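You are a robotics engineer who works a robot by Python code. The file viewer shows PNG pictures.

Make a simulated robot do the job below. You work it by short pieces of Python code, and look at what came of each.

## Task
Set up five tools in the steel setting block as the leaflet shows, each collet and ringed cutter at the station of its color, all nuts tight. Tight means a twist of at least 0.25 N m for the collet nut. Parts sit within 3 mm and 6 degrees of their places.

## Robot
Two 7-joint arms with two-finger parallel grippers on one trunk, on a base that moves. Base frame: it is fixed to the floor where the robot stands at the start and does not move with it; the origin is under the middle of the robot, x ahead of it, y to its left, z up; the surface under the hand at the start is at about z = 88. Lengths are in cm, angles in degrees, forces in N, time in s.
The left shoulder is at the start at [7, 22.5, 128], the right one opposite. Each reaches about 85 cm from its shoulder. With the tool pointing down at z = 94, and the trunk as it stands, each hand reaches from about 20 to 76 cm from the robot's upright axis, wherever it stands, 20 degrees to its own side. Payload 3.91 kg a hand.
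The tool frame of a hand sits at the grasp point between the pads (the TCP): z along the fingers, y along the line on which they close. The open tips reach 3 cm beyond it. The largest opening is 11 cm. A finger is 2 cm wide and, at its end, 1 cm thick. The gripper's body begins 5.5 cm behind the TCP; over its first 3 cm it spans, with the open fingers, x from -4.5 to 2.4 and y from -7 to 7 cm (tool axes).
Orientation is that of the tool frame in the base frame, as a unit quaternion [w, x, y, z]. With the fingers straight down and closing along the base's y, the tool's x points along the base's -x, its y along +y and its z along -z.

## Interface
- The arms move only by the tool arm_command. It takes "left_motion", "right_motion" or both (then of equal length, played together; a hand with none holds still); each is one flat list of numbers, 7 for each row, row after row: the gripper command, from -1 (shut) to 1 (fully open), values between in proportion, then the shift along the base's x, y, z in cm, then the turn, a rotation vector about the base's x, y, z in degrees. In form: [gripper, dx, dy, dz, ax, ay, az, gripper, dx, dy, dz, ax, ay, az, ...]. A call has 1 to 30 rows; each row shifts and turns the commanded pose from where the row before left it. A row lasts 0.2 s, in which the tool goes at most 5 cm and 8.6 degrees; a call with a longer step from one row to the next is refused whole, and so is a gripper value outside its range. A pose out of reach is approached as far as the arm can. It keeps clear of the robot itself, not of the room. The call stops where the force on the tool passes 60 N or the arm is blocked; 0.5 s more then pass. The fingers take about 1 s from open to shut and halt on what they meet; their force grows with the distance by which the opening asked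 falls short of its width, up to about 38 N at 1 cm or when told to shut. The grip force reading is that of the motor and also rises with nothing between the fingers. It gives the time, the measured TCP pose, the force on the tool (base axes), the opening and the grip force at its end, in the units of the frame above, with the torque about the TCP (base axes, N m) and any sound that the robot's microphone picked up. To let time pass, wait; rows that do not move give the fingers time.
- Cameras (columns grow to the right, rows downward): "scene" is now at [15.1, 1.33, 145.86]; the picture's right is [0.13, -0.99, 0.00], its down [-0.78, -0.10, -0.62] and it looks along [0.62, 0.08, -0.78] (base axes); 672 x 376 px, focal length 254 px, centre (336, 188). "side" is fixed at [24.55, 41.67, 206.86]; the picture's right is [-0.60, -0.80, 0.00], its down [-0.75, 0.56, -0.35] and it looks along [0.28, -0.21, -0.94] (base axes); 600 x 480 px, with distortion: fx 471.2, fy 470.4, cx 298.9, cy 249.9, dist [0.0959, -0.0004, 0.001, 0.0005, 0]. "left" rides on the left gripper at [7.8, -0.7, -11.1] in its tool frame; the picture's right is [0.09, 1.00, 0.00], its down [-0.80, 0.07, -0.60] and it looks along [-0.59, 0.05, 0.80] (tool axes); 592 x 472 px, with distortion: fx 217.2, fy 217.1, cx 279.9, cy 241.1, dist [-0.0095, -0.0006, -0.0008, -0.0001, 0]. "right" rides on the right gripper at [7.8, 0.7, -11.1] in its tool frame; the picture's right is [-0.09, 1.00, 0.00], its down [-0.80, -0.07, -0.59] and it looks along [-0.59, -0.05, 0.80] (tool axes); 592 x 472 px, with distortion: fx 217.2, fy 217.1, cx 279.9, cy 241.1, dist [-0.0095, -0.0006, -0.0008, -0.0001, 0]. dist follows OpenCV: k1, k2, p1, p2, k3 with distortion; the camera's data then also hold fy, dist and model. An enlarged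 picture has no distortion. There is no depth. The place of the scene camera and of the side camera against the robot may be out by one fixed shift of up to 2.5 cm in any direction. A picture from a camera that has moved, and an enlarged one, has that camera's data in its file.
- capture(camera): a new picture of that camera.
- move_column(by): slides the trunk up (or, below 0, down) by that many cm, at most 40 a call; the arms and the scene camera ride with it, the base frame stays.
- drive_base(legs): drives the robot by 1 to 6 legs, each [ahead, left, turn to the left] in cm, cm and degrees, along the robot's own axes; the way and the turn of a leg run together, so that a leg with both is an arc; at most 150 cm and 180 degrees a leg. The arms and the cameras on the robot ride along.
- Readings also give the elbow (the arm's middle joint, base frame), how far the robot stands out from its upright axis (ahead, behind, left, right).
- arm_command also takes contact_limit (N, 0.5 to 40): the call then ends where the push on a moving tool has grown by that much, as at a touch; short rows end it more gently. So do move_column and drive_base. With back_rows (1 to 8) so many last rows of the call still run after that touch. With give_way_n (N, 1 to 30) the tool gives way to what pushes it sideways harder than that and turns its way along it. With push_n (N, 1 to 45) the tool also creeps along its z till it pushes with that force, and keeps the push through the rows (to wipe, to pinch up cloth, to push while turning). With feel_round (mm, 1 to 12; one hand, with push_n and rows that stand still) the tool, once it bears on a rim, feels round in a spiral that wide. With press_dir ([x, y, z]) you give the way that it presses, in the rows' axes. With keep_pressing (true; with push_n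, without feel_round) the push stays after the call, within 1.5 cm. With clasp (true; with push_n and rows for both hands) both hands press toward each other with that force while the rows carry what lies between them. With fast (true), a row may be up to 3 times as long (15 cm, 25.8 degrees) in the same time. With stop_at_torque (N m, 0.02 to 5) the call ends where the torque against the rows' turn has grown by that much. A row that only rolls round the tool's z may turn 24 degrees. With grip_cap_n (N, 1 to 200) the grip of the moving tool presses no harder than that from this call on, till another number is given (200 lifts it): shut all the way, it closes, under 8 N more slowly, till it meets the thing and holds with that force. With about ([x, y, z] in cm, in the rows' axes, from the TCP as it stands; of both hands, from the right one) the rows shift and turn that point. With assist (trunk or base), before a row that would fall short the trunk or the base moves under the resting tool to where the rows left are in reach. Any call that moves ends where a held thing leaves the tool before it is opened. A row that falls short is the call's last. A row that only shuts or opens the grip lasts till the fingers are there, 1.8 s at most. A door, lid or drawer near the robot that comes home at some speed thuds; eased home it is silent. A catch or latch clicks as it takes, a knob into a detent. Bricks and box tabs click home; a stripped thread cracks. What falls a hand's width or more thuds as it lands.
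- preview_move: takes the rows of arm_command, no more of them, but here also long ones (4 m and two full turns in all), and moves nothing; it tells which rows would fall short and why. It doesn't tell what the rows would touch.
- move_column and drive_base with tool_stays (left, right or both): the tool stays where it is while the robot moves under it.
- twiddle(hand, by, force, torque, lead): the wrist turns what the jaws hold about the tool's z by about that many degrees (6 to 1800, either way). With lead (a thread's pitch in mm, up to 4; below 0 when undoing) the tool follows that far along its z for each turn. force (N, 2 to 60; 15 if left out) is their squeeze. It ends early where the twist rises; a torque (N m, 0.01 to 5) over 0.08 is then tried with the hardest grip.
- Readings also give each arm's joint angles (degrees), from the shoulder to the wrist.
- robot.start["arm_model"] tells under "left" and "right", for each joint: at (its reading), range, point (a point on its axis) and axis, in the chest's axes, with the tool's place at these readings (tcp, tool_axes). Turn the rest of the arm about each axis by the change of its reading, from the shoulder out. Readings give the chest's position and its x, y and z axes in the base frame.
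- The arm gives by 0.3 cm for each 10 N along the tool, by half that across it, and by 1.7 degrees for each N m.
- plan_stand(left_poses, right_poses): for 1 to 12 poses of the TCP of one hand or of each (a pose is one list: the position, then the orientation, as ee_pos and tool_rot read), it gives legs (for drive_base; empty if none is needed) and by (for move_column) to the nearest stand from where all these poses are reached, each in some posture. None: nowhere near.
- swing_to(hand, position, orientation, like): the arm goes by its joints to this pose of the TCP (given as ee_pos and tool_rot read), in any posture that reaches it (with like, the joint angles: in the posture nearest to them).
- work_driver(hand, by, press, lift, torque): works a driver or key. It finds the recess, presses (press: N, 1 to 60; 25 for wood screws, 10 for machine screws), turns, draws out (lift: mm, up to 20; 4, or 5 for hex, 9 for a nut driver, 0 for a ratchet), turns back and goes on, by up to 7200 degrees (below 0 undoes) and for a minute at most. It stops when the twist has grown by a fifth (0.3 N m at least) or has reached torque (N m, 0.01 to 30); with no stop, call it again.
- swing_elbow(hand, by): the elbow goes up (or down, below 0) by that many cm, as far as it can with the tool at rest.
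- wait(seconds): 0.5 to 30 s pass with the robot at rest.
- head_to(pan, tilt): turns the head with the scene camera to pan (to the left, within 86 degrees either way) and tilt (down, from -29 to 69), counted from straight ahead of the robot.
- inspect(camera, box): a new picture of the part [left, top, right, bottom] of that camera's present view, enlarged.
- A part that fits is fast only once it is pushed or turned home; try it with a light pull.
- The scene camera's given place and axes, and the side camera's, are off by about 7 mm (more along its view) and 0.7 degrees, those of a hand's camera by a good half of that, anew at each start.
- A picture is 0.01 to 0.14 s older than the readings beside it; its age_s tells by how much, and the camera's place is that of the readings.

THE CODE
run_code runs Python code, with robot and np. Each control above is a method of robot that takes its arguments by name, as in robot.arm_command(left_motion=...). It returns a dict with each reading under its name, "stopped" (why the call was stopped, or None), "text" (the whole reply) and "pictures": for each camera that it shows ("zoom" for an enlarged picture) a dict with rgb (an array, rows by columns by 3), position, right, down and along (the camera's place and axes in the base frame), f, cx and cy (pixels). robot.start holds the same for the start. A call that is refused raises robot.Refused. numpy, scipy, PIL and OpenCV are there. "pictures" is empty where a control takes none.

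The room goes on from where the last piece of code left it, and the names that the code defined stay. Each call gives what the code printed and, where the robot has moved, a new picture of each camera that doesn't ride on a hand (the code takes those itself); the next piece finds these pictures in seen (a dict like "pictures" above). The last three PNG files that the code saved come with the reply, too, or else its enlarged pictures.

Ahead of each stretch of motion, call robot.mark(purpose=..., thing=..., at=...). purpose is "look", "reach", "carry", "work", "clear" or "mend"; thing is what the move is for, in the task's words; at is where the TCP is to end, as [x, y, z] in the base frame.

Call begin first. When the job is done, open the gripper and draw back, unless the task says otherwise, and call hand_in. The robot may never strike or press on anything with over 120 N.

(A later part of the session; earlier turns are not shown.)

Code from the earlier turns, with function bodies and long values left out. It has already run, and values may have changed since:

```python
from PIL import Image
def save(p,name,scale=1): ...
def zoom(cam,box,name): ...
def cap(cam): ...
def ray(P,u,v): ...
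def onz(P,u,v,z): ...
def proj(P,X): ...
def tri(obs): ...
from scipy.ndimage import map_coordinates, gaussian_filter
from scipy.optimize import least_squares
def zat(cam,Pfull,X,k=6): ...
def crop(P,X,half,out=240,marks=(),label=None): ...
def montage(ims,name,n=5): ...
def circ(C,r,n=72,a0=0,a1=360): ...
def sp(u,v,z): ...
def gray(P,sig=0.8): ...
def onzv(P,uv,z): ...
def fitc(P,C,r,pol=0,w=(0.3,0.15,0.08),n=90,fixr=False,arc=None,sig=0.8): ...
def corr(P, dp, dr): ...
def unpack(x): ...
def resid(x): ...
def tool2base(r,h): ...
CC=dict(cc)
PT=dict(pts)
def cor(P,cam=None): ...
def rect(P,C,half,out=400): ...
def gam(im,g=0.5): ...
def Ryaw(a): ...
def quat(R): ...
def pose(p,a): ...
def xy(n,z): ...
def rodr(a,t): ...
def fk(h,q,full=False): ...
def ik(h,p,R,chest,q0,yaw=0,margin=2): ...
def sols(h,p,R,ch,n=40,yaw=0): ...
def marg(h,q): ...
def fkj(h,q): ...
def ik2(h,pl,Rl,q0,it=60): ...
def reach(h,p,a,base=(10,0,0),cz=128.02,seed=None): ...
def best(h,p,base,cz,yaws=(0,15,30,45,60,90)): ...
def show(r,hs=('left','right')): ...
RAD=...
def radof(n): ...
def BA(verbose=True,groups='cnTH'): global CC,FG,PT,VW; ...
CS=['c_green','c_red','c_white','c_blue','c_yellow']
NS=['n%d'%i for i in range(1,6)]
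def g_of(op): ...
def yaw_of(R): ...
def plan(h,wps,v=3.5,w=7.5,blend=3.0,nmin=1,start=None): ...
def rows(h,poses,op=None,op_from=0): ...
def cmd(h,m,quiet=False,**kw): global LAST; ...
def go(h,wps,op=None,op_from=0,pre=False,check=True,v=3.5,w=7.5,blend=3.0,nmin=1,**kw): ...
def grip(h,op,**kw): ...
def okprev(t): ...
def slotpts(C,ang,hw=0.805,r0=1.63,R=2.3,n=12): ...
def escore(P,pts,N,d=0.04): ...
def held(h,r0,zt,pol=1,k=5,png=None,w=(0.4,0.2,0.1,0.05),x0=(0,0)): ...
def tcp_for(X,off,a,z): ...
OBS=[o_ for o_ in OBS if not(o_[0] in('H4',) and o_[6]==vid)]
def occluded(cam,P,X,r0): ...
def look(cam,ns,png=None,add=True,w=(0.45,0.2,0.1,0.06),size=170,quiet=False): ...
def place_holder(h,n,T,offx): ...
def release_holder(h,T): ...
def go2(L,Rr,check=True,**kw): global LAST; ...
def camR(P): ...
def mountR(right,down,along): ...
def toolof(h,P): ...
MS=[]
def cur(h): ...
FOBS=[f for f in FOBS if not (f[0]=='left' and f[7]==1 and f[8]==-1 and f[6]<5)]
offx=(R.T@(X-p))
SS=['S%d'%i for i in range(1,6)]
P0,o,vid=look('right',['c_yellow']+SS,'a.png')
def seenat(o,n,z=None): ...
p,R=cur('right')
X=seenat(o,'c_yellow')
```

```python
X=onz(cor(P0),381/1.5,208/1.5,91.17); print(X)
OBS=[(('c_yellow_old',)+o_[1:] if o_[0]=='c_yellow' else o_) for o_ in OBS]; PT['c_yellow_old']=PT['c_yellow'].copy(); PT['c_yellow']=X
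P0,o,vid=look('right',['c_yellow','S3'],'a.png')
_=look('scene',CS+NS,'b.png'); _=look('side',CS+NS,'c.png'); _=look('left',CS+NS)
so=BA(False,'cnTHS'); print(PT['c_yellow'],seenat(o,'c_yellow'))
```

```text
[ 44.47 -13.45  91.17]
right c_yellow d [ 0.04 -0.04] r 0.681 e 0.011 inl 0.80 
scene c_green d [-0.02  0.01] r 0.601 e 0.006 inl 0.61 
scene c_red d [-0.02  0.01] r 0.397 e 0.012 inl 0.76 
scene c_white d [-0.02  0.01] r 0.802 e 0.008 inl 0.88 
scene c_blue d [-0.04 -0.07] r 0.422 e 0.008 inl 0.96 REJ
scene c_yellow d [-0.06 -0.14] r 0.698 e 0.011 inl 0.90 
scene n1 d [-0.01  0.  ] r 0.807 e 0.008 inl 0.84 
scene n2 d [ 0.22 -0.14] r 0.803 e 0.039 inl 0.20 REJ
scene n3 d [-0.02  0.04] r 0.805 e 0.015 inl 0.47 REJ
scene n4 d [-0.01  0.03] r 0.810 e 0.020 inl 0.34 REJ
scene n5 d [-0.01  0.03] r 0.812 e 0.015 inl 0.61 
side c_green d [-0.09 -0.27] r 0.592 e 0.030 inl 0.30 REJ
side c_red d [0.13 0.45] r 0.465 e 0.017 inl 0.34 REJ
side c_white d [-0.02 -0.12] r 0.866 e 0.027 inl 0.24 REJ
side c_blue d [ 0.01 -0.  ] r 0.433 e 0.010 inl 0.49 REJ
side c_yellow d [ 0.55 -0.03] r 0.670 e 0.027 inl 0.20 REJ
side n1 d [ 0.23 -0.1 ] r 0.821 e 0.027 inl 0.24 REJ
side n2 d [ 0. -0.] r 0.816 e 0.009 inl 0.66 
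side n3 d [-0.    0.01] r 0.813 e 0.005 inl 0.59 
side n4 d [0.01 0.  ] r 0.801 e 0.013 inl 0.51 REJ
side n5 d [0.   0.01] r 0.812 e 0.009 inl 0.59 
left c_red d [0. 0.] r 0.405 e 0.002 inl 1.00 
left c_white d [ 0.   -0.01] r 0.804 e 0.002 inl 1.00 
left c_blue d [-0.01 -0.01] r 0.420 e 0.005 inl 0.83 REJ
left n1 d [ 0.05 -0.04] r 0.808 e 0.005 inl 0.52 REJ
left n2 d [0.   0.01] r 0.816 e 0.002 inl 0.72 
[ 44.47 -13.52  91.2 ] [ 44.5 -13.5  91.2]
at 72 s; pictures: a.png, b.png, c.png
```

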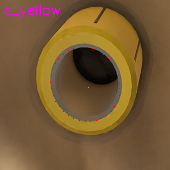

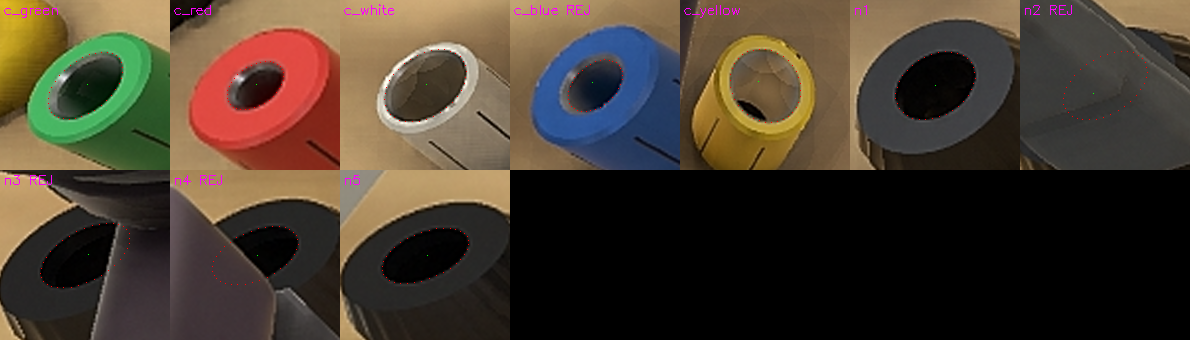

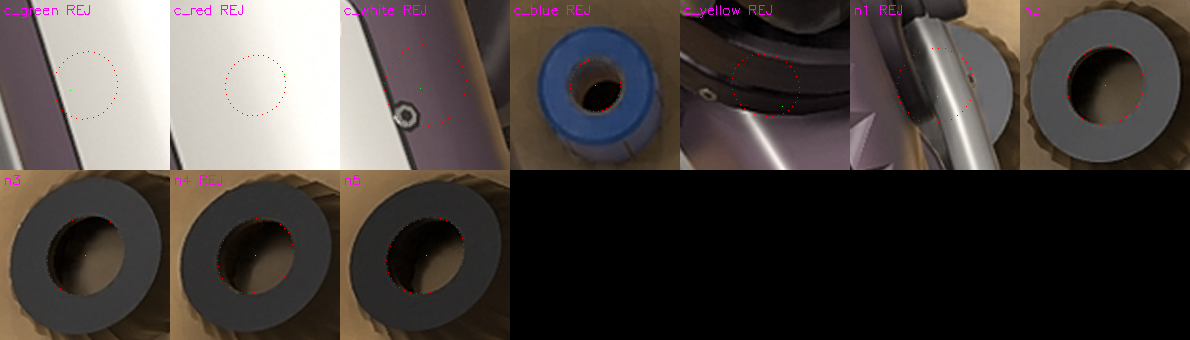

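```python
def fitc(P,C,r,pol=0,w=(0.3,0.15,0.08),n=90,fixr=False,arc=None,sig=0.8):
    G=gray(P,sig); C=np.array(C,float)
    a=np.radians(np.linspace(*(arc or (0,360)),n,endpoint=False)); e=np.stack([np.cos(a),np.sin(a),0*a],1)
    for ww in w:
        t=np.linspace(-ww,ww,41)
        pts=C+e[:,None,:]*(r+t)[None,:,None]
        uv=proj(P,pts.reshape(-1,3))
        val=np.stack([map_coordinates(G[...,c],[uv[:,1],uv[:,0]],order=1,mode='nearest') for c in range(3)],-1).reshape(n,41,3)
        g=np.gradient(val,axis=1)
        sc=g@np.array(pol) if isinstance(pol,tuple) else (np.linalg.norm(g,axis=2) if pol==0 else pol*g.mean(2))
        i=np.clip(sc.argmax(1),1,39); ar=np.arange(n)
        s0,s1,s2=sc[ar,i-1],sc[ar,i],sc[ar,i+1]
        off=np.clip(0.5*(s0-s2)/np.minimum(s0-2*s1+s2,-1e-6),-1,1)
        tt=t[i]+off*(t[1]-t[0]); E=C+e*(r+tt)[:,None]
        ok=s1>0.25*np.percentile(s1,70)
        f=lambda p:(np.linalg.norm(E[ok,:2]-p[:2],axis=1)-(r if fixr else p[2]))
        so=least_squares(f,[C[0],C[1],r],loss='cauchy',f_scale=0.02)
        C[:2]=so.x[:2]; r=r if fixr else so.x[2]
    res=f(so.x)
    return C,r,float(np.median(np.abs(res))),E[ok]
RAD.update({'c_yellow':(0.705,(.5,.5,-1)),'c_red':(0.405,(1,-.5,-.5)),'c_blue':(0.505,(-1,0,1)),'c_green':(0.605,(-.5,1,-.5))})
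robot.mark(purpose='reach',thing='yellow collet',at=[float(x) for x in xy('c_yellow',93.3)])
r=go('right',[(xy('c_yellow',95.0),35)],v=2.5)
P0,o,vid=look('right',['c_yellow'],'a.png',size=400); save(P0,'b.png',1.5)
p,R=cur('right'); X=seenat(o,'c_yellow'); print(p,X,R.T@(X-p))
```

```text
stopped None t 73.7 base [10.27, -4.94, 0.1] chest [10.78, -4.46, 135.66]
right [ 44.44 -13.66  94.95] yaw 34.9 z [-0.3  0.1] F [0.3, 0.3, -1.0] M [0.0, 0.06, -0.01] op 3.57 0.1 q [93.9, 24.5, -124.4, 116.5, -58.6, -10.7, 143.0]
  >> ["right joints allow a turn about the tool's z of: [30.0, -320.0]"]
right c_yellow d [-0.07 -0.03] r 0.707 e 0.002 inl 1.00 
[ 44.38 -13.63  95.14] [ 44.4  -13.55  91.2 ] [-0.06  0.05  3.94]
at 74 s; pictures: scene, side, a.png, b.png
```

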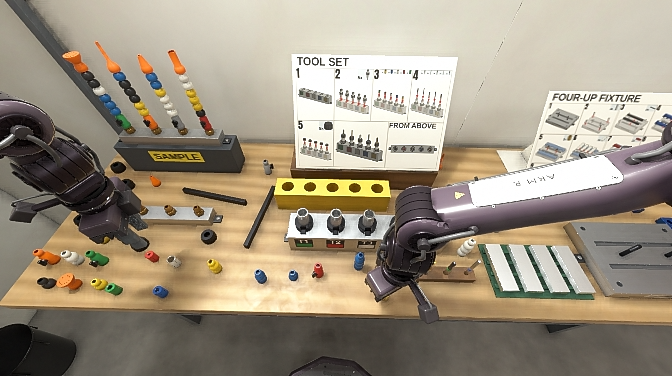

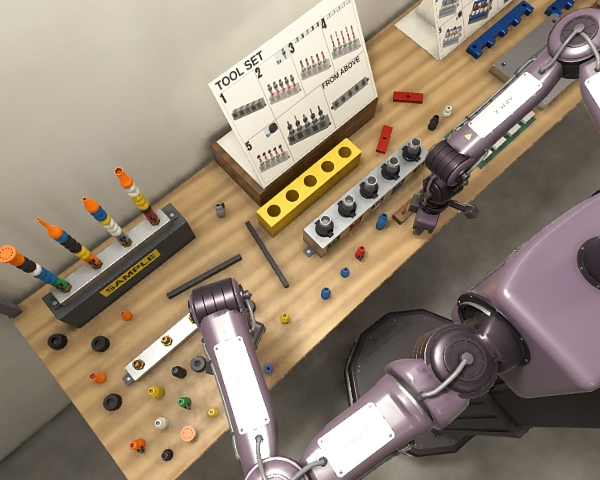

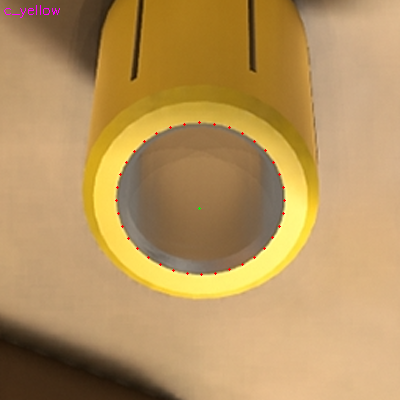

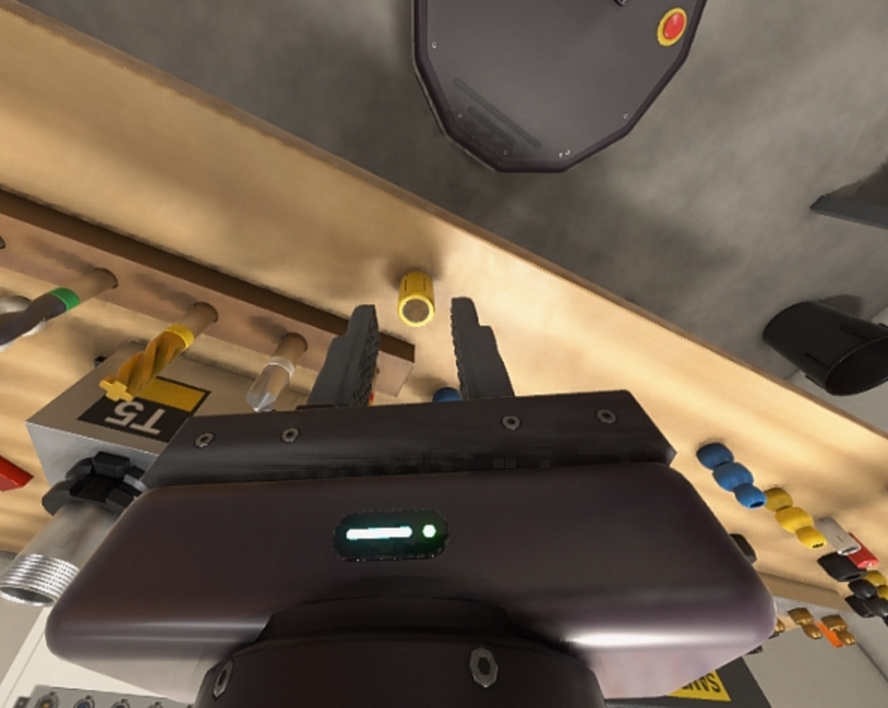

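```python
r=go('right',[(np.array([X[0],X[1],93.33]),35)],v=1.0,check=False)
t,rr=held('right',0.705,2.15,RAD['c_yellow'][1])
assert abs(t[1])<0.2 and abs(t[0])<0.4
r=grip('right',0)
p,R=cur('right'); zt=p[2]-91.18
t,rr=held('right',0.705,zt,RAD['c_yellow'][1],png='a.png')
assert 1.7<r['right_opening']<2.1
ZT=zt; ya=35
tg=tcp_for(PT['S5'],t,ya,PT['S5'][2]+3.05+zt+2.0)
robot.mark(purpose='carry',thing='yellow collet into the T5 holder',at=[float(x) for x in tg-[0,0,4]])
r=go('right',[(p+[0,0,tg[2]-p[2]],ya),(tg,ya)],v=3,blend=5)
t2,rr=held('right',0.705,zt,RAD['c_yellow'][1])
P0,o,vid=look('right',SS,'b.png',size=400); p,R=cur('right')
P=zat('right',cor(P0),p+R@[0,0,4.5],4); save(P,'c.png',1.5)
```

```text
stopped None t 74.5 base [10.27, -4.94, 0.1] chest [10.8, -4.44, 135.66]
right [ 44.47 -13.45  93.19] yaw 34.9 z [-0.3 -0.2] F [-1.2, 0.0, 0.6] M [-0.01, 0.02, 0.0] op 3.57 0.1 q [91.4, 23.5, -125.4, 114.0, -57.2, -12.2, 141.5]
  >> ["right joints allow a turn about the tool's z of: [40.0, -320.0]"]
held [-0.   -0.03  2.15] r 0.709 e 0.002
stopped None t 75.3 base [10.27, -4.94, 0.1] chest [10.78, -4.43, 135.66]
right [ 44.46 -13.45  93.21] yaw 34.9 z [ 0.3 -0. ] F [1.1, -0.7, 0.4] M [0.02, -0.02, -0.04] op 1.83 37.8 q [91.4, 23.5, -125.4, 114.3, -57.1, -12.8, 141.7]
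  >> ["right joints allow a turn about the tool's z of: [40.0, -320.0]"]
held [ 0.08 -0.    2.05] r 0.705 e 0.002
stopped None t 78.2 base [10.27, -4.94, 0.1] chest [10.92, -4.67, 135.92]
right [ 60.53 -23.95 108.38] yaw 35.0 z [-0.4  0.4] F [0.2, 0.3, -1.6] M [0.01, -0.01, -0.01] op 1.74 38.7 q [111.4, 37.0, -121.6, 98.0, -69.3, 14.6, 113.9]
  >> ["right joints allow a turn about the tool's z of: [60.0, -290.0]"]
held [ 0.07 -0.    2.05] r 0.701 e 0.002
right S3 d [ 0.03 -0.19] r 1.110 e 0.004 inl 0.98 
right S4 d [ 0.01 -0.19] r 1.110 e 0.003 inl 1.00 
right S5 d [ 0.01 -0.14] r 1.113 e 0.003 inl 0.51 REJ
at 78 s; pictures: scene, side, a.png, b.png, c.png
```

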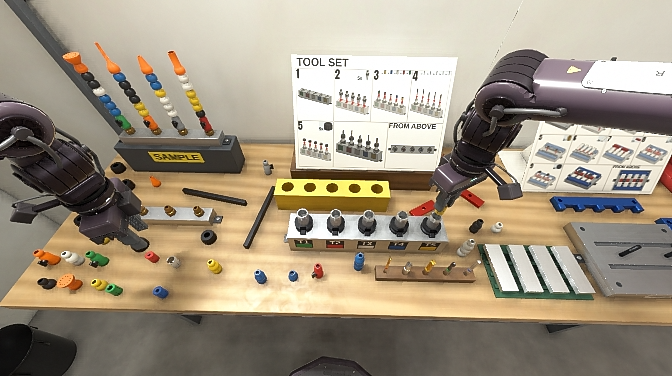

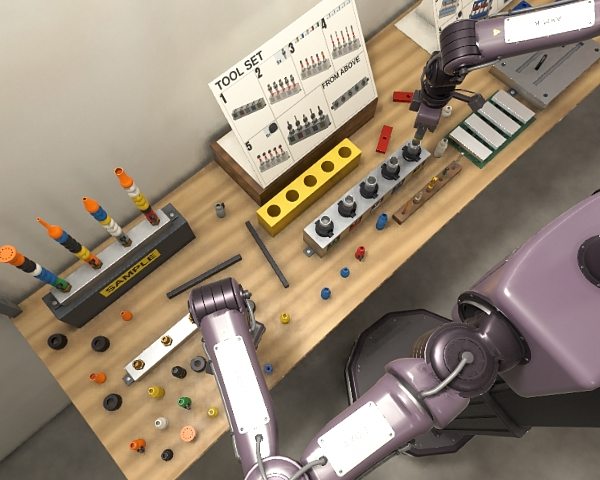

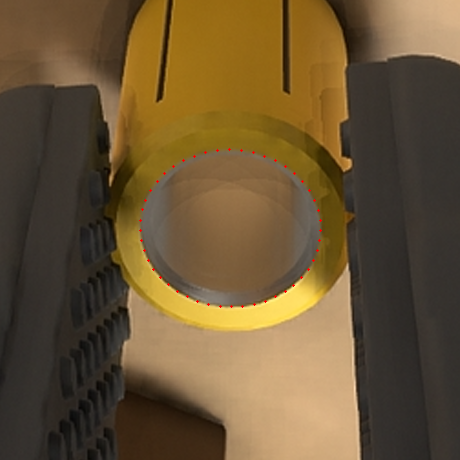

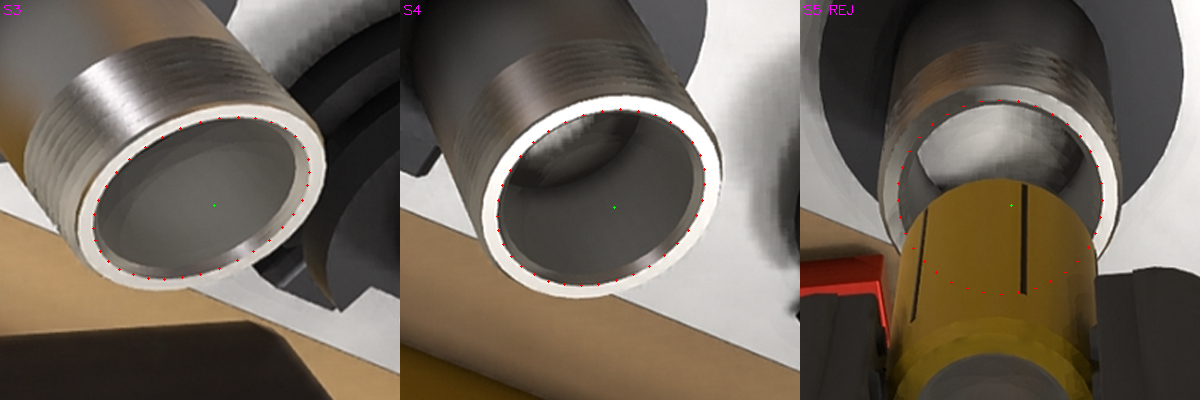

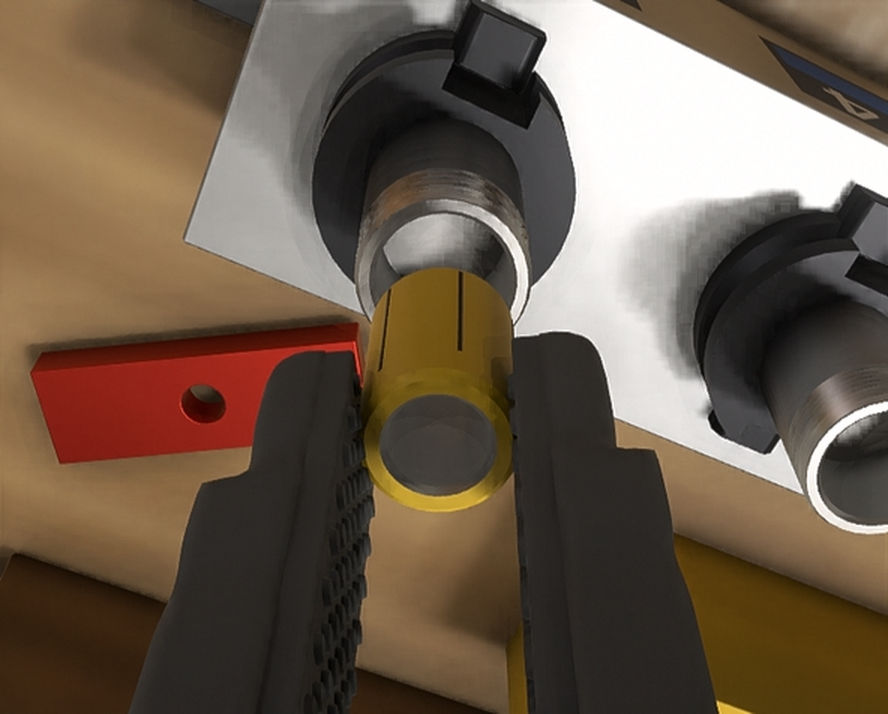

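```python
def arcfit(h,P,r0,zt,pol,x0,half=70,w=(0.25,0.12,0.06)):
    """near arc of a circle on the held part (tool frame), fixed radius"""
    p,R=toolof(h,P); Q=cor(P); X=p+R@[x0[0],x0[1],zt]
    d=Q['position']-X; a=np.degrees(np.arctan2(d[1],d[0]))
    C,r,e,E=fitc(Q,X,r0,pol,w=w,fixr=True,arc=(a-half,a+half),n=50)
    return R.T@(C-p),e,C
b,e,C=arcfit('right',P,1.0,zt+3.0,(-.5,-.5,1),t2); print('bottom',b,e,'top',t2)
Q=cor(P); p,R=toolof('right',P); X=seenat(o,'S5'); print('hole',R.T@(X-p), 'tilt',R[:,2]*57.3)
Image.fromarray(crop(Q,C,130,780,[(proj(Q,circ(C,1.0,72)),(255,0,0)),(proj(Q,circ(X,1.113,72)),(0,255,0)),(proj(Q,circ(p+R@t2-[0,0,0.1],1.0,72)),(0,0,255))])).save('a.png')
print(np.array([m[1] for m in set(MS)]).mean(0),np.array([m[1] for m in set(MS)]).std(0),np.array([m[2] for m in set(MS)]).std(0))
```

```text
bottom [ 0.07 -0.    5.05] 0.003421738488835535 top [ 0.07 -0.    2.05]
hole [0.04 0.   6.99] tilt [ -0.38   0.26 -57.3 ]
[-0.   -0.08 -0.04] [0.09 0.08 0.08] [0.1  0.07 0.07]
at 78 s; pictures: a.png
```

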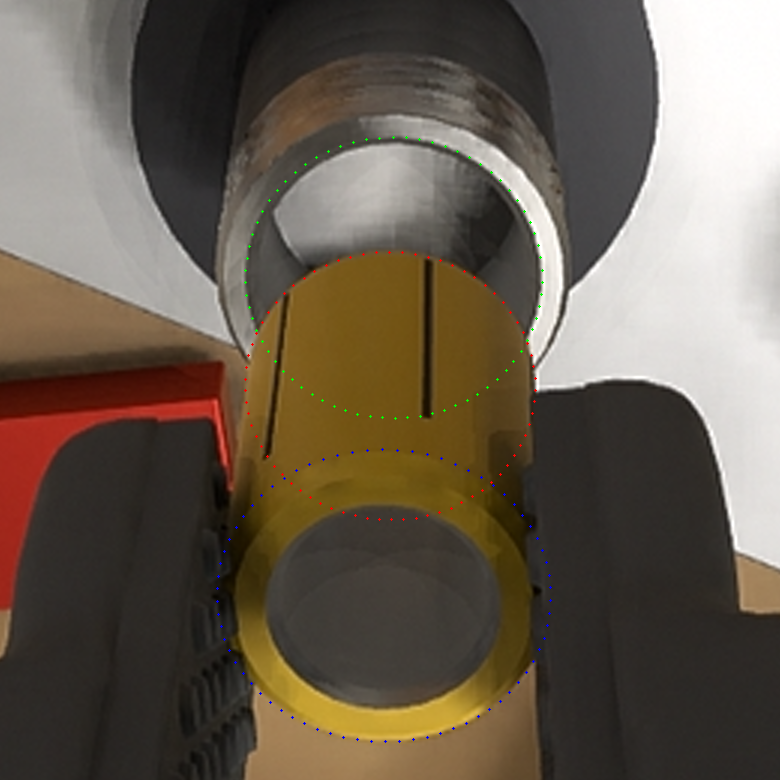

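```python
zs=X[2]-2.0+b[2]
tg=tcp_for(X,b,ya,zs); print(tg)
r=go('right',[(tg+[0,0,2.6],ya),(tg-[0,0,0.15],ya)],v=0.4,blend=0.3,contact_limit=8,check=False)
p,R=cur('right'); print('left to go',p[2]-zs)
P0=cap('right'); P0['cam']='right'; P=zat('right',cor(P0),p+R@[0,0,3],5); save(P,'c.png',1.3)
```

```text
[ 60.6  -24.19 104.41]
stopped None t 80.9 base [10.26, -4.94, 0.1] chest [10.72, -4.51, 135.81]
right [ 60.63 -24.13 104.57] yaw 34.8 z [ 0.3 -0.2] F [0.6, -0.2, 5.0] M [0.0, -0.02, 0.03] op 1.74 38.0 q [107.6, 35.9, -123.8, 96.8, -65.1, 10.9, 114.3]
  >> ["right joints allow a turn about the tool's z of: [60.0, -290.0]"]
left to go 0.2942942575463263
at 81 s; pictures: scene, side, c.png
```

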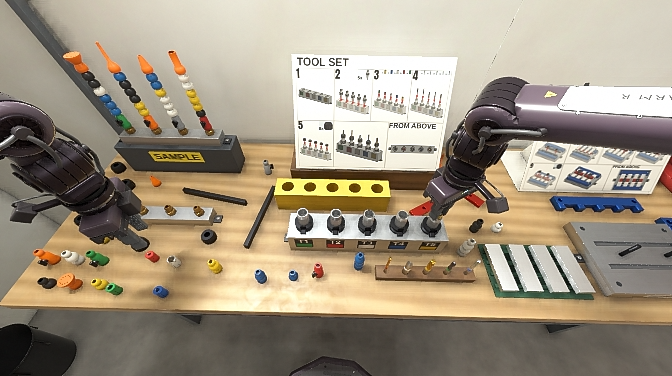

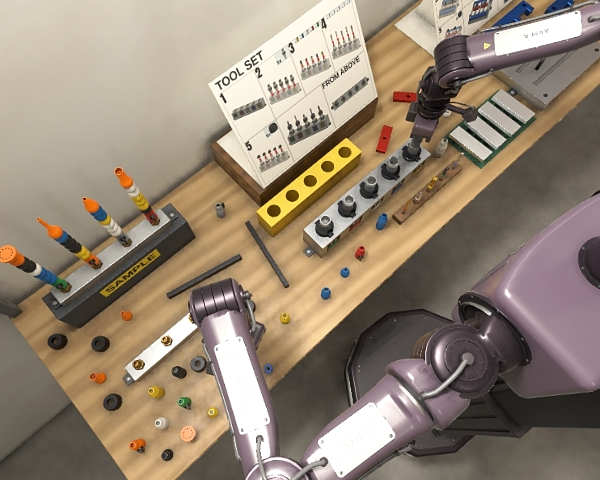

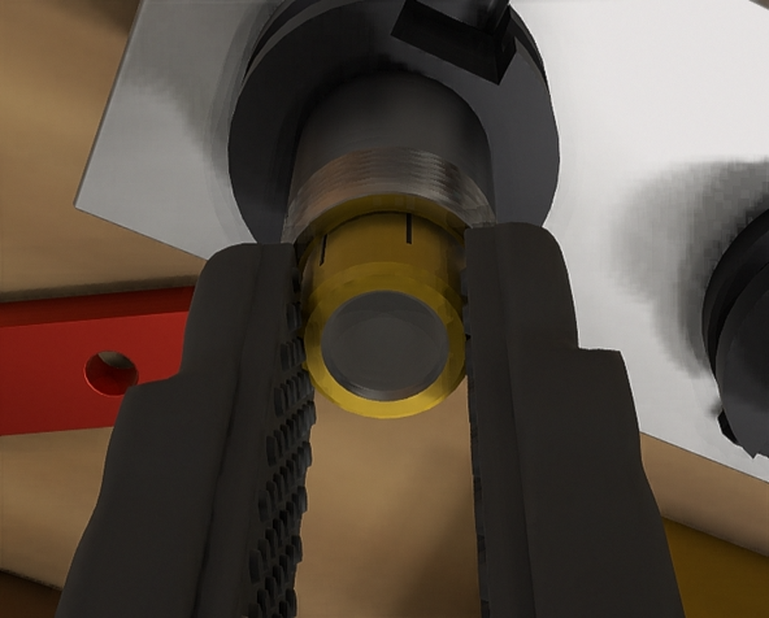

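```python
robot.mark(purpose='clear',thing='yellow collet in T5',at=[float(x) for x in p+[0,0,5]])
r=grip('right',3.2)
def collet_h(cam,i,col,png=None):
    P0=cap(cam); P0['cam']=cam; S=PT['S%d'%i]; P=zat(cam,cor(P0),S+[0,0,0.5],6); Q=cor(P)
    r0,pol=RAD['c_'+col]; C,r,e,E=fitc(Q,S+[0,0,1.0],r0,pol,w=(0.3,0.15,0.08,0.05))
    return Q,C,r,e
Q,C,rr,e=collet_h('right',5,'yellow'); print(C,rr,e)
d=Q['position']-C; a=np.degrees(np.arctan2(d[1],d[0]))
C2,r2,e2,E=fitc(Q,C-[0,0,1.0],1.113,0,w=(0.05,0.04),fixr=True,arc=(a-60,a+60),n=40); print(C2,e2)
ims=[crop(Q,C,200,600,[(proj(Q,circ(C,0.705,60)),(255,0,0)),(proj(Q,circ(C-[0,0,1.0],1.113,60)),(0,255,0)),(proj(Q,circ(C-[0,0,2.2],1.35,60)),(0,255,255))])]
Qs,Cs,rs,es=collet_h('scene',5,'yellow'); print(Cs,rs,es,PT['S5'])
ims.append(crop(Qs,Cs,70,600,[(proj(Qs,circ(Cs,0.705,60)),(255,0,0)),(proj(Qs,circ(PT['S5'],1.113,60)),(0,255,0))]))
montage(ims,'a.png',2)
```

```text
stopped None t 82.5 base [10.27, -4.94, 0.1] chest [10.8, -4.64, 135.82]
right [ 60.62 -24.01 104.38] yaw 35.0 z [ 0.1 -0.3] F [0.9, -0.3, -0.7] M [0.03, 0.02, -0.01] op 3.2 0.0 q [107.5, 35.6, -123.7, 96.5, -65.4, 11.3, 114.2]
  >> ["right joints allow a turn about the tool's z of: [60.0, -290.0]"]
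[ 60.63 -24.09 102.35] 0.7177380227651418 0.0014658717558839185
[ 60.57 -24.12 101.35] 0.011098918302839489
[ 60.67 -24.17 102.35] 0.708296860753648 0.006278341677735777 [ 60.52 -24.1  101.35]
at 83 s; pictures: scene, side, a.png
```

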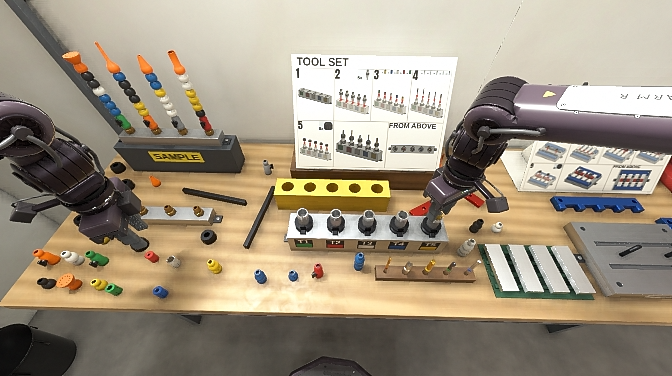

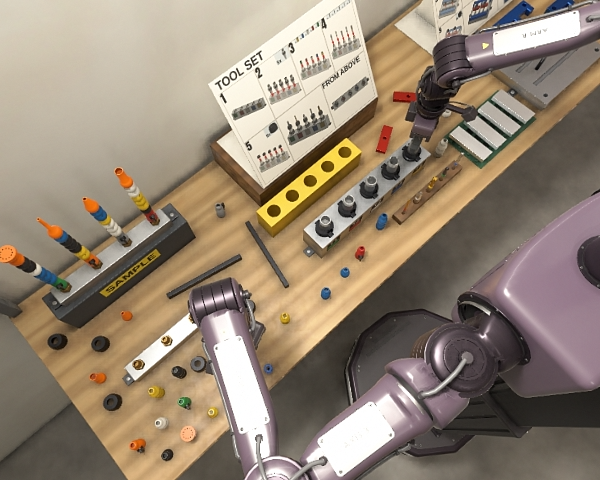

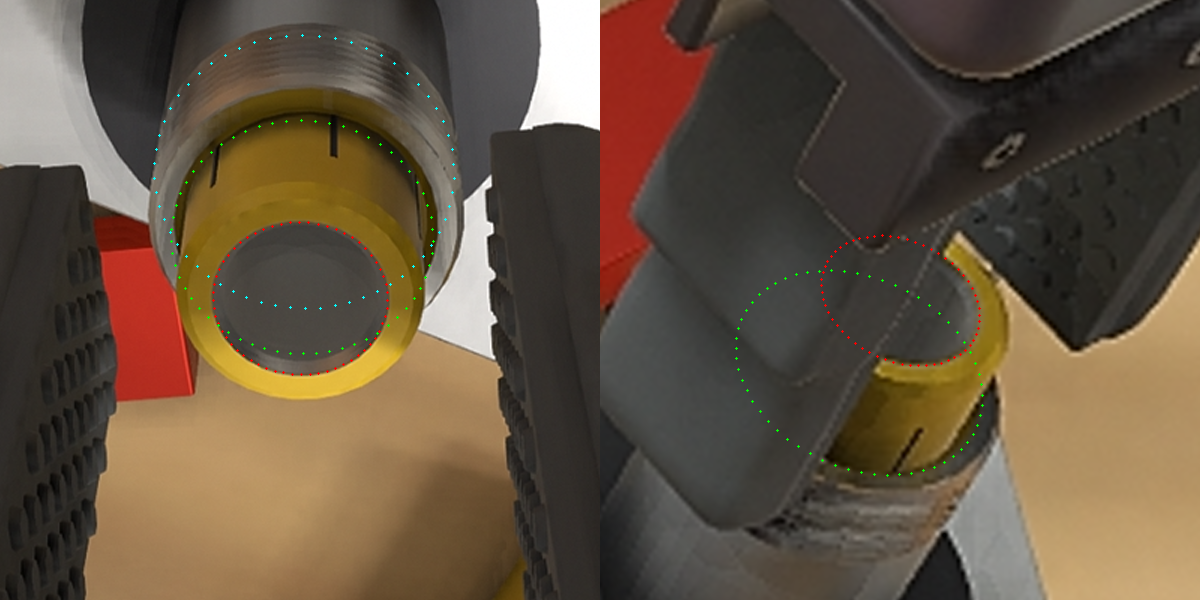

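```python
pr,Rr_=cur('right')
robot.mark(purpose='reach',thing='white collet',at=[float(x) for x in xy('c_white',93.2)])
r=go2(dict(wps=[(xy('c_white',95.0),-60)],v=2.5,delay=2),dict(wps=[(pr+[0,0,5],35),(xy('k_blue',108.5)+[0,-3,0],20)],v=3,blend=2))
P0,o,vid=look('left',CS[:4]+NS[:2],'a.png',size=300)
p,R=cur('left'); X=seenat(o,'c_white'); print(p,X,R.T@(X-p))
Pr,orr,vr=look('right',SS[:4]); save(Pr,'b.png',1.5)
for cam in ('scene','side'):
    Q,C,rr,e=collet_h(cam,5,'yellow'); o_,d_=ray(Q,*proj(Q,C)); S=PT['S5']; s_=((S-o_)[:2]@d_[:2])/(d_[:2]@d_[:2]); print(cam,'top above rim',(o_+s_*d_)-S,rr,e)
```

```text
stopped None t 85.3 base [10.27, -4.94, 0.1] chest [10.8, -4.56, 135.74]
left [46.02 39.51 94.86] yaw -60.0 z [-0.1  0.3] F [0.3, -0.5, 1.4] M [0.0, 0.0, 0.02] op 3.59 0.0 q [80.2, 85.4, -108.0, 104.3, -63.1, -7.7, 47.3]
right [ 51.95 -36.51 108.21] yaw 20.2 z [-0.   0.2] F [0.9, 0.8, 0.4] M [0.0, 0.01, 0.0] op 3.2 0.0 q [120.8, 66.0, -128.7, 115.5, -75.5, 6.6, 116.0]
left c_red d [-0.02 -0.03] r 0.400 e 0.001 inl 1.00 
left c_white d [-0.01  0.04] r 0.797 e 0.002 inl 0.77 
left c_blue d [0.04 0.01] r 0.506 e 0.001 inl 1.00 
left n2 d [-0.05 -0.09] r 0.807 e 0.001 inl 1.00 
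[46.07 39.49 94.76] [45.94 39.88 91.21] [0.38 0.08 3.56]
scene top above rim [0.01 0.01 1.21] 0.6988925332193727 0.009144074910455824
side top above rim [0.   0.   1.23] 0.6999233271672389 0.006153126432181466
at 85 s; pictures: scene, side, a.png, b.png
```

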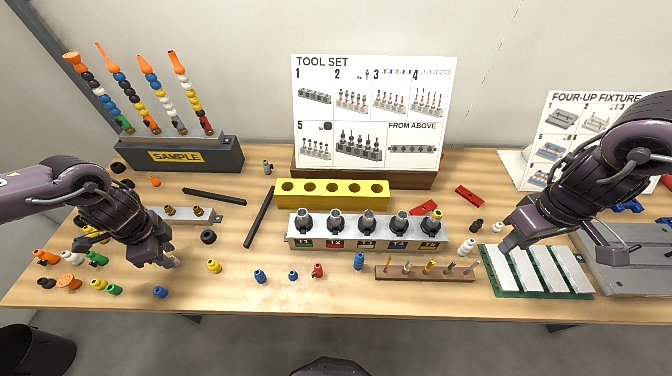

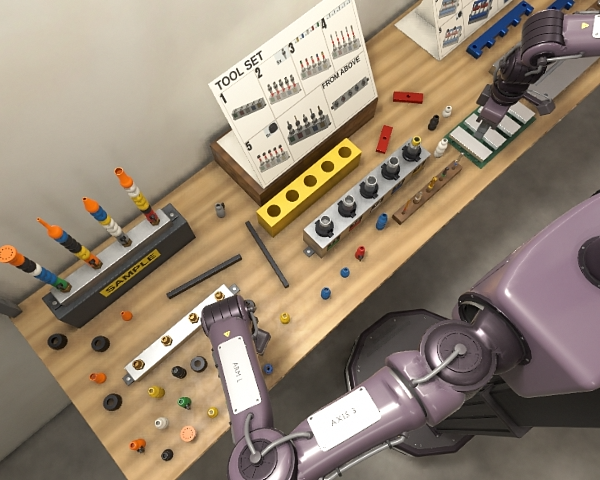

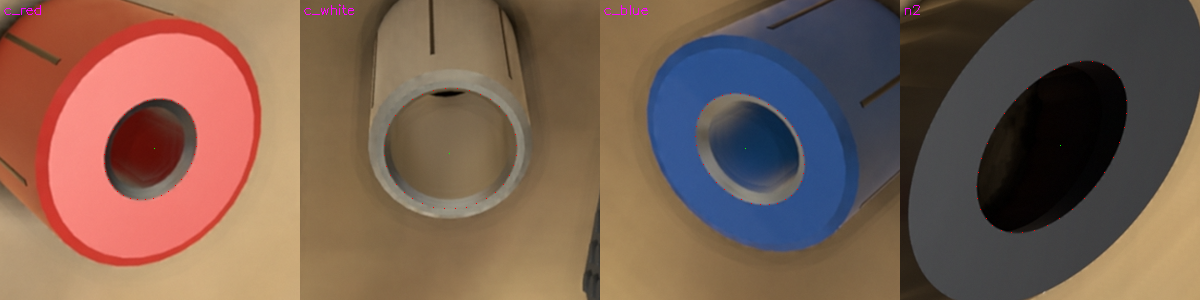

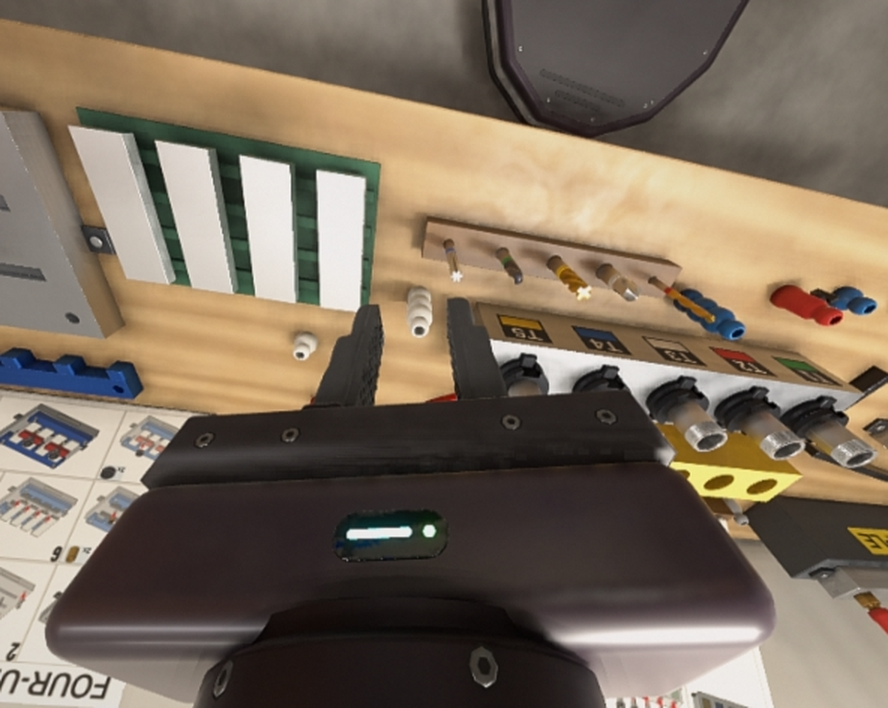

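```python
CPOL={'yellow':(-.5,-.5,1),'red':(-1,.5,.5),'blue':(1,0,-1),'green':(.5,-1,.5),'white':0}
ST={}
def pick_collet(h,col,X,ya):
    n='c_'+col; r0,pol=RAD[n]; p,R=cur(h)
    r=go(h,[(np.array([X[0],X[1],94.3]),ya),(np.array([X[0],X[1],PT[n][2]+2.02]),ya)],v=0.9,blend=0.3,check=False)
    p,R=cur(h); t,rr=held(h,r0,p[2]-PT[n][2],pol,w=(0.25,0.15,0.08,0.05))
    assert abs(t[1])<0.22 and abs(t[0])<0.4 and abs(rr-r0)<0.03
    r=grip(h,0); assert 1.65<r[h+'_opening']<2.1
    p,R=cur(h); t,rr=held(h,r0,t[2],pol,w=(0.15,0.1,0.06,0.05),x0=(t[0],0))
    ST.update(t=t,col=col,ya=ya)
def carry_collet(h,i,ya,via=None):
    col=ST['col']; t=ST['t']; r0,pol=RAD['c_'+col]; S=PT['S%d'%i]; p,R=cur(h)
    tg=tcp_for(S,t,ya,S[2]+3.2+t[2]+2.2); ST['ya']=ya
    robot.mark(purpose='carry',thing='%s collet into the T%d holder'%(col,i),at=[float(x) for x in tg-[0,0,4.2]])
    r=go(h,[(np.array([p[0],p[1],tg[2]-1.5]),yaw_of(R))]+(via or [])+[(tg,ya)],v=3.8,blend=5)
    aim_collet(h,i)
def aim_collet(h,i):
    col=ST['col']; t=ST['t']; r0,pol=RAD['c_'+col]; n='S%d'%i
    t2,rr=held(h,r0,t[2],pol,w=(0.1,0.08,0.06,0.05),x0=t)
    P0,o,vid=look(h,[s_ for s_ in SS if s_ not in FILLED and s_!=n]); p,R=toolof(h,P0)
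    P=zat(h,cor(P0),p+R@[0,0,5],5); Q=cor(P)
    b,e,C=arcfit(h,P,1.0,t[2]+3.0,CPOL[col],t2,w=(0.15,0.1,0.06))
    d=Q['position']-PT[n]; a=np.degrees(np.arctan2(d[1],d[0]))
    X,_,e2,E=fitc(Q,PT[n],1.113,1,w=(0.3,0.15,0.07,0.05),fixr=True,arc=(a-95,a+95),n=70)
    print('top',t2,'bottom',b,'e %.3f'%e,'hole',R.T@(X-p),'e %.3f'%e2,'d',X-PT[n])
    Image.fromarray(crop(Q,C,160,640,[(proj(Q,circ(C,1.0,72)),(255,0,0)),(proj(Q,circ(X,1.113,72)),(0,255,0))])).save('a.png')
    ST.update(b=b,X=X,t=t2)
FILLED={'S5'}
def insert_collet(h,i):
    X,b,ya=ST['X'],ST['b'],ST['ya']; zs=X[2]-2.0+3.2+ST['t'][2]
    tg=tcp_for(X,b,ya,zs)
    r=go(h,[(tg+[0,0,2.7],ya),(tg-[0,0,0.35],ya)],v=0.4,blend=0.3,contact_limit=8,check=False)
    p,R=cur(h); print('left to go',p[2]-zs); return p[2]-zs
pick_collet('left','white',X,-60)
carry_collet('left',3,-60)
```

```text
stopped None t 86.2 base [10.27, -4.94, 0.1] chest [10.79, -4.55, 135.74]
left [45.7  39.84 93.25] yaw -59.9 z [-0.1 -0.4] F [0.4, 0.2, 0.1] M [0.0, 0.02, -0.01] op 3.59 0.1 q [78.3, 84.7, -108.9, 102.3, -60.0, -7.1, 45.9]
  >> ["left joints allow a turn about the tool's z of: [220.0, -120.0]"]
held [-0.07  0.06  2.03] r 0.799 e 0.001
stopped None t 86.9 base [10.27, -4.94, 0.1] chest [10.78, -4.55, 135.74]
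left [45.7  39.85 93.27] yaw -59.9 z [-0.1 -0.4] F [0.7, 0.5, -0.3] M [0.01, 0.0, 0.01] op 1.76 38.5 q [78.3, 84.6, -108.9, 102.2, -60.1, -7.0, 45.9]
  >> ["left joints allow a turn about the tool's z of: [220.0, -120.0]"]
held [-0.05 -0.01  2.03] r 0.798 e 0.002
PREVIEW: left hand would fall short: row 13, 14, 15, 16, 17, 18 (row 13: joint 1, 2 at its end (1 is at the shoulder); short by 1.2 cm and 0.0 degrees; another posture of the arm reaches the last pose; with assist the robot looks for a place from which the rows are in reach)
Traceback (most recent call last):
  File "code46", line 35, in <module>
    carry_collet('left',3,-60)
    ~~~~~~~~~~~~^^^^^^^^^^^^^^
  File "code46", line 15, in carry_collet
    r=go(h,[(np.array([p[0],p[1],tg[2]-1.5]),yaw_of(R))]+(via or [])+[(tg,ya)],v=3.8,blend=5)
  File "code21", line 51, in go
    if not okprev(t): print('PREVIEW:',t['text']); raise RuntimeError('falls short')
                                                   ^^^^^^^^^^^^^^^^^^^^^^^^^^^^^^^^^
RuntimeError: falls short
at 87 s; pictures: scene, side, 468_zoom.png, 473_zoom.png
```

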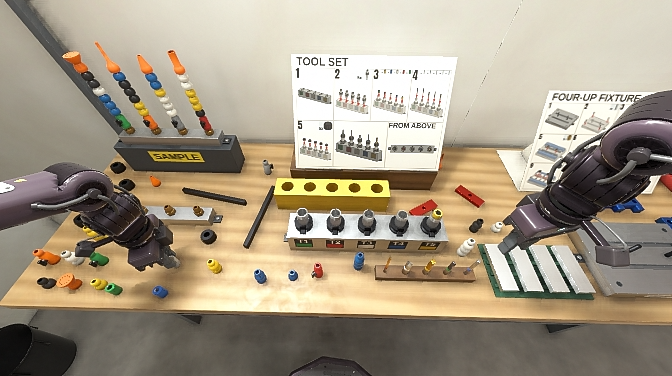

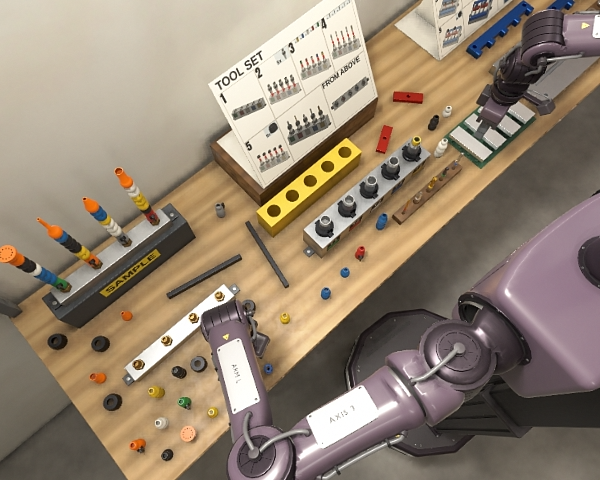

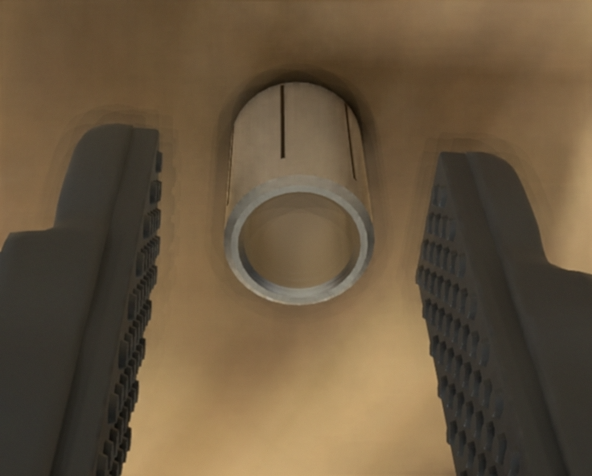

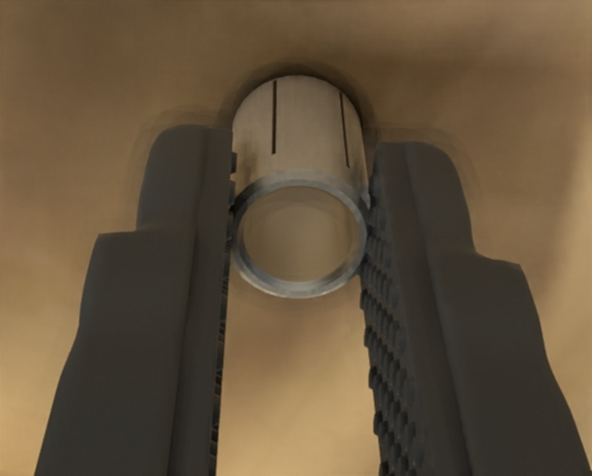

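```python
h='left'; t=ST['t']; S=PT['S3']; p,R=cur(h); ya=-60
tg=tcp_for(S,t,ya,S[2]+3.2+t[2]+2.2)
def tryp(h,wps,**kw):
    m=rows(h,plan(h,wps,**kw)); 
    if len(m)>210: return 'too long'
    return robot.preview_move(**{h+'_motion':m})['text'][:150]
for z1,via in ((99,(52,22,106)),(98,(54,24,104)),(100,(55,25,107)),(101,(50,20,108)),(103,(56,22,108.5))):
    print(z1,via,tryp(h,[(np.array([p[0],p[1],z1]),ya),(np.array(via),ya),(xy('S2',tg[2]),ya),(tg,ya)],v=3.8,blend=3))
# heights of things along the way
for uv in ((213,262),(259,273),(292,274)):
    pass
Ps=zoom('scene',[190,225,330,304],'a.png')
```

```text
99 (52, 22, 106) every row is in reach
98 (54, 24, 104) every row is in reach
100 (55, 25, 107) every row is in reach
101 (50, 20, 108) every row is in reach
103 (56, 22, 108.5) every row is in reach
at 87 s; pictures: scene, side, a.png
```

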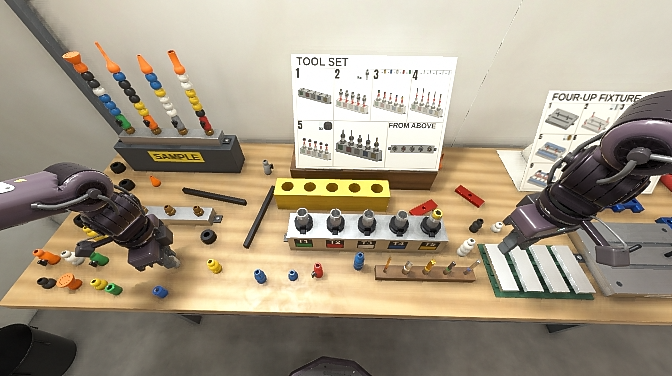

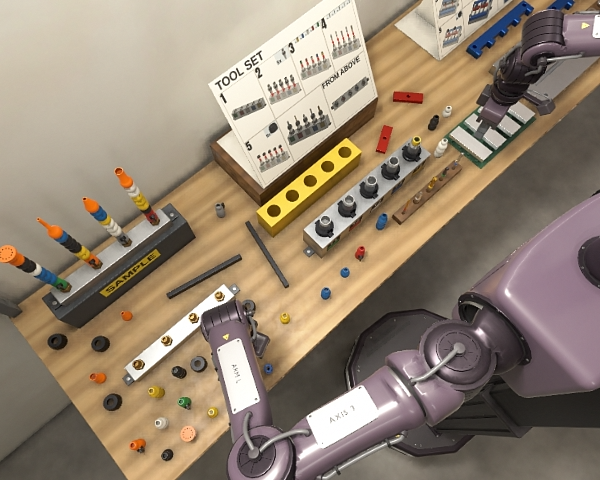

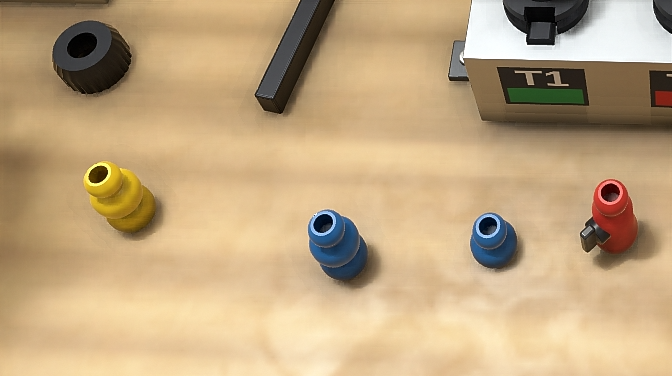

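```python
def first_ok(h,cands,**kw):
    for c in cands:
        t=tryp(h,c,**kw)
        if t.startswith('every row'): return c
        print('  no:',t[:110])
    raise RuntimeError('no path')
def carry_collet(h,i,ya):
    col=ST['col']; t=ST['t']; S=PT['S%d'%i]; p,R=cur(h); y0=yaw_of(R)
    tg=tcp_for(S,t,ya,S[2]+3.2+t[2]+2.3); ST['ya']=ya
    cands=[[(np.array([p[0],p[1],z1]),y0)]+[(np.array(v_,float),ya) for v_ in via]+[(tg,ya)] for z1,via in ((101,[(52,18,109.2)]),(100,[(52,36,101),(55,16,109.2)]),(100,[(56,38,101),(57,16,109.2)]),(99.5,[(46,28,100),(53,14,109.2)]))]
    c=first_ok(h,cands,v=3.8,blend=3.5)
    robot.mark(purpose='carry',thing='%s collet into the T%d holder'%(col,i),at=[float(x) for x in tg-[0,0,4.3]])
    r=go(h,c,v=3.8,blend=3.5,check=False)
    aim_collet(h,i)
carry_collet('left',3,-60)
```

```text
stopped None t 91.5 base [10.27, -4.94, 0.1] chest [10.95, -5.05, 135.83]
left [ 58.85  -8.02 109.01] yaw -60.3 z [0.2 0. ] F [0.0, 0.3, -0.8] M [0.02, -0.01, -0.02] op 1.76 37.6 q [106.8, 2.6, -112.9, 83.2, -69.8, 18.7, 110.5]
  >> ["left joints allow a turn about the tool's z of: [310.0, -70.0]"]
held [-0.06 -0.01  2.03] r 0.794 e 0.002
left S2 d [-0.02 -0.11] r 1.115 e 0.002 inl 1.00 
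left S4 d [-0.02 -0.16] r 1.110 e 0.022 inl 0.42 REJ
top [-0.06 -0.01  2.03] bottom [-0.05 -0.    5.03] e 0.003 hole [-0.06 -0.02  7.73] e 0.002 d [-0.02 -0.11  0.  ]
at 92 s; pictures: scene, side, a.png
```

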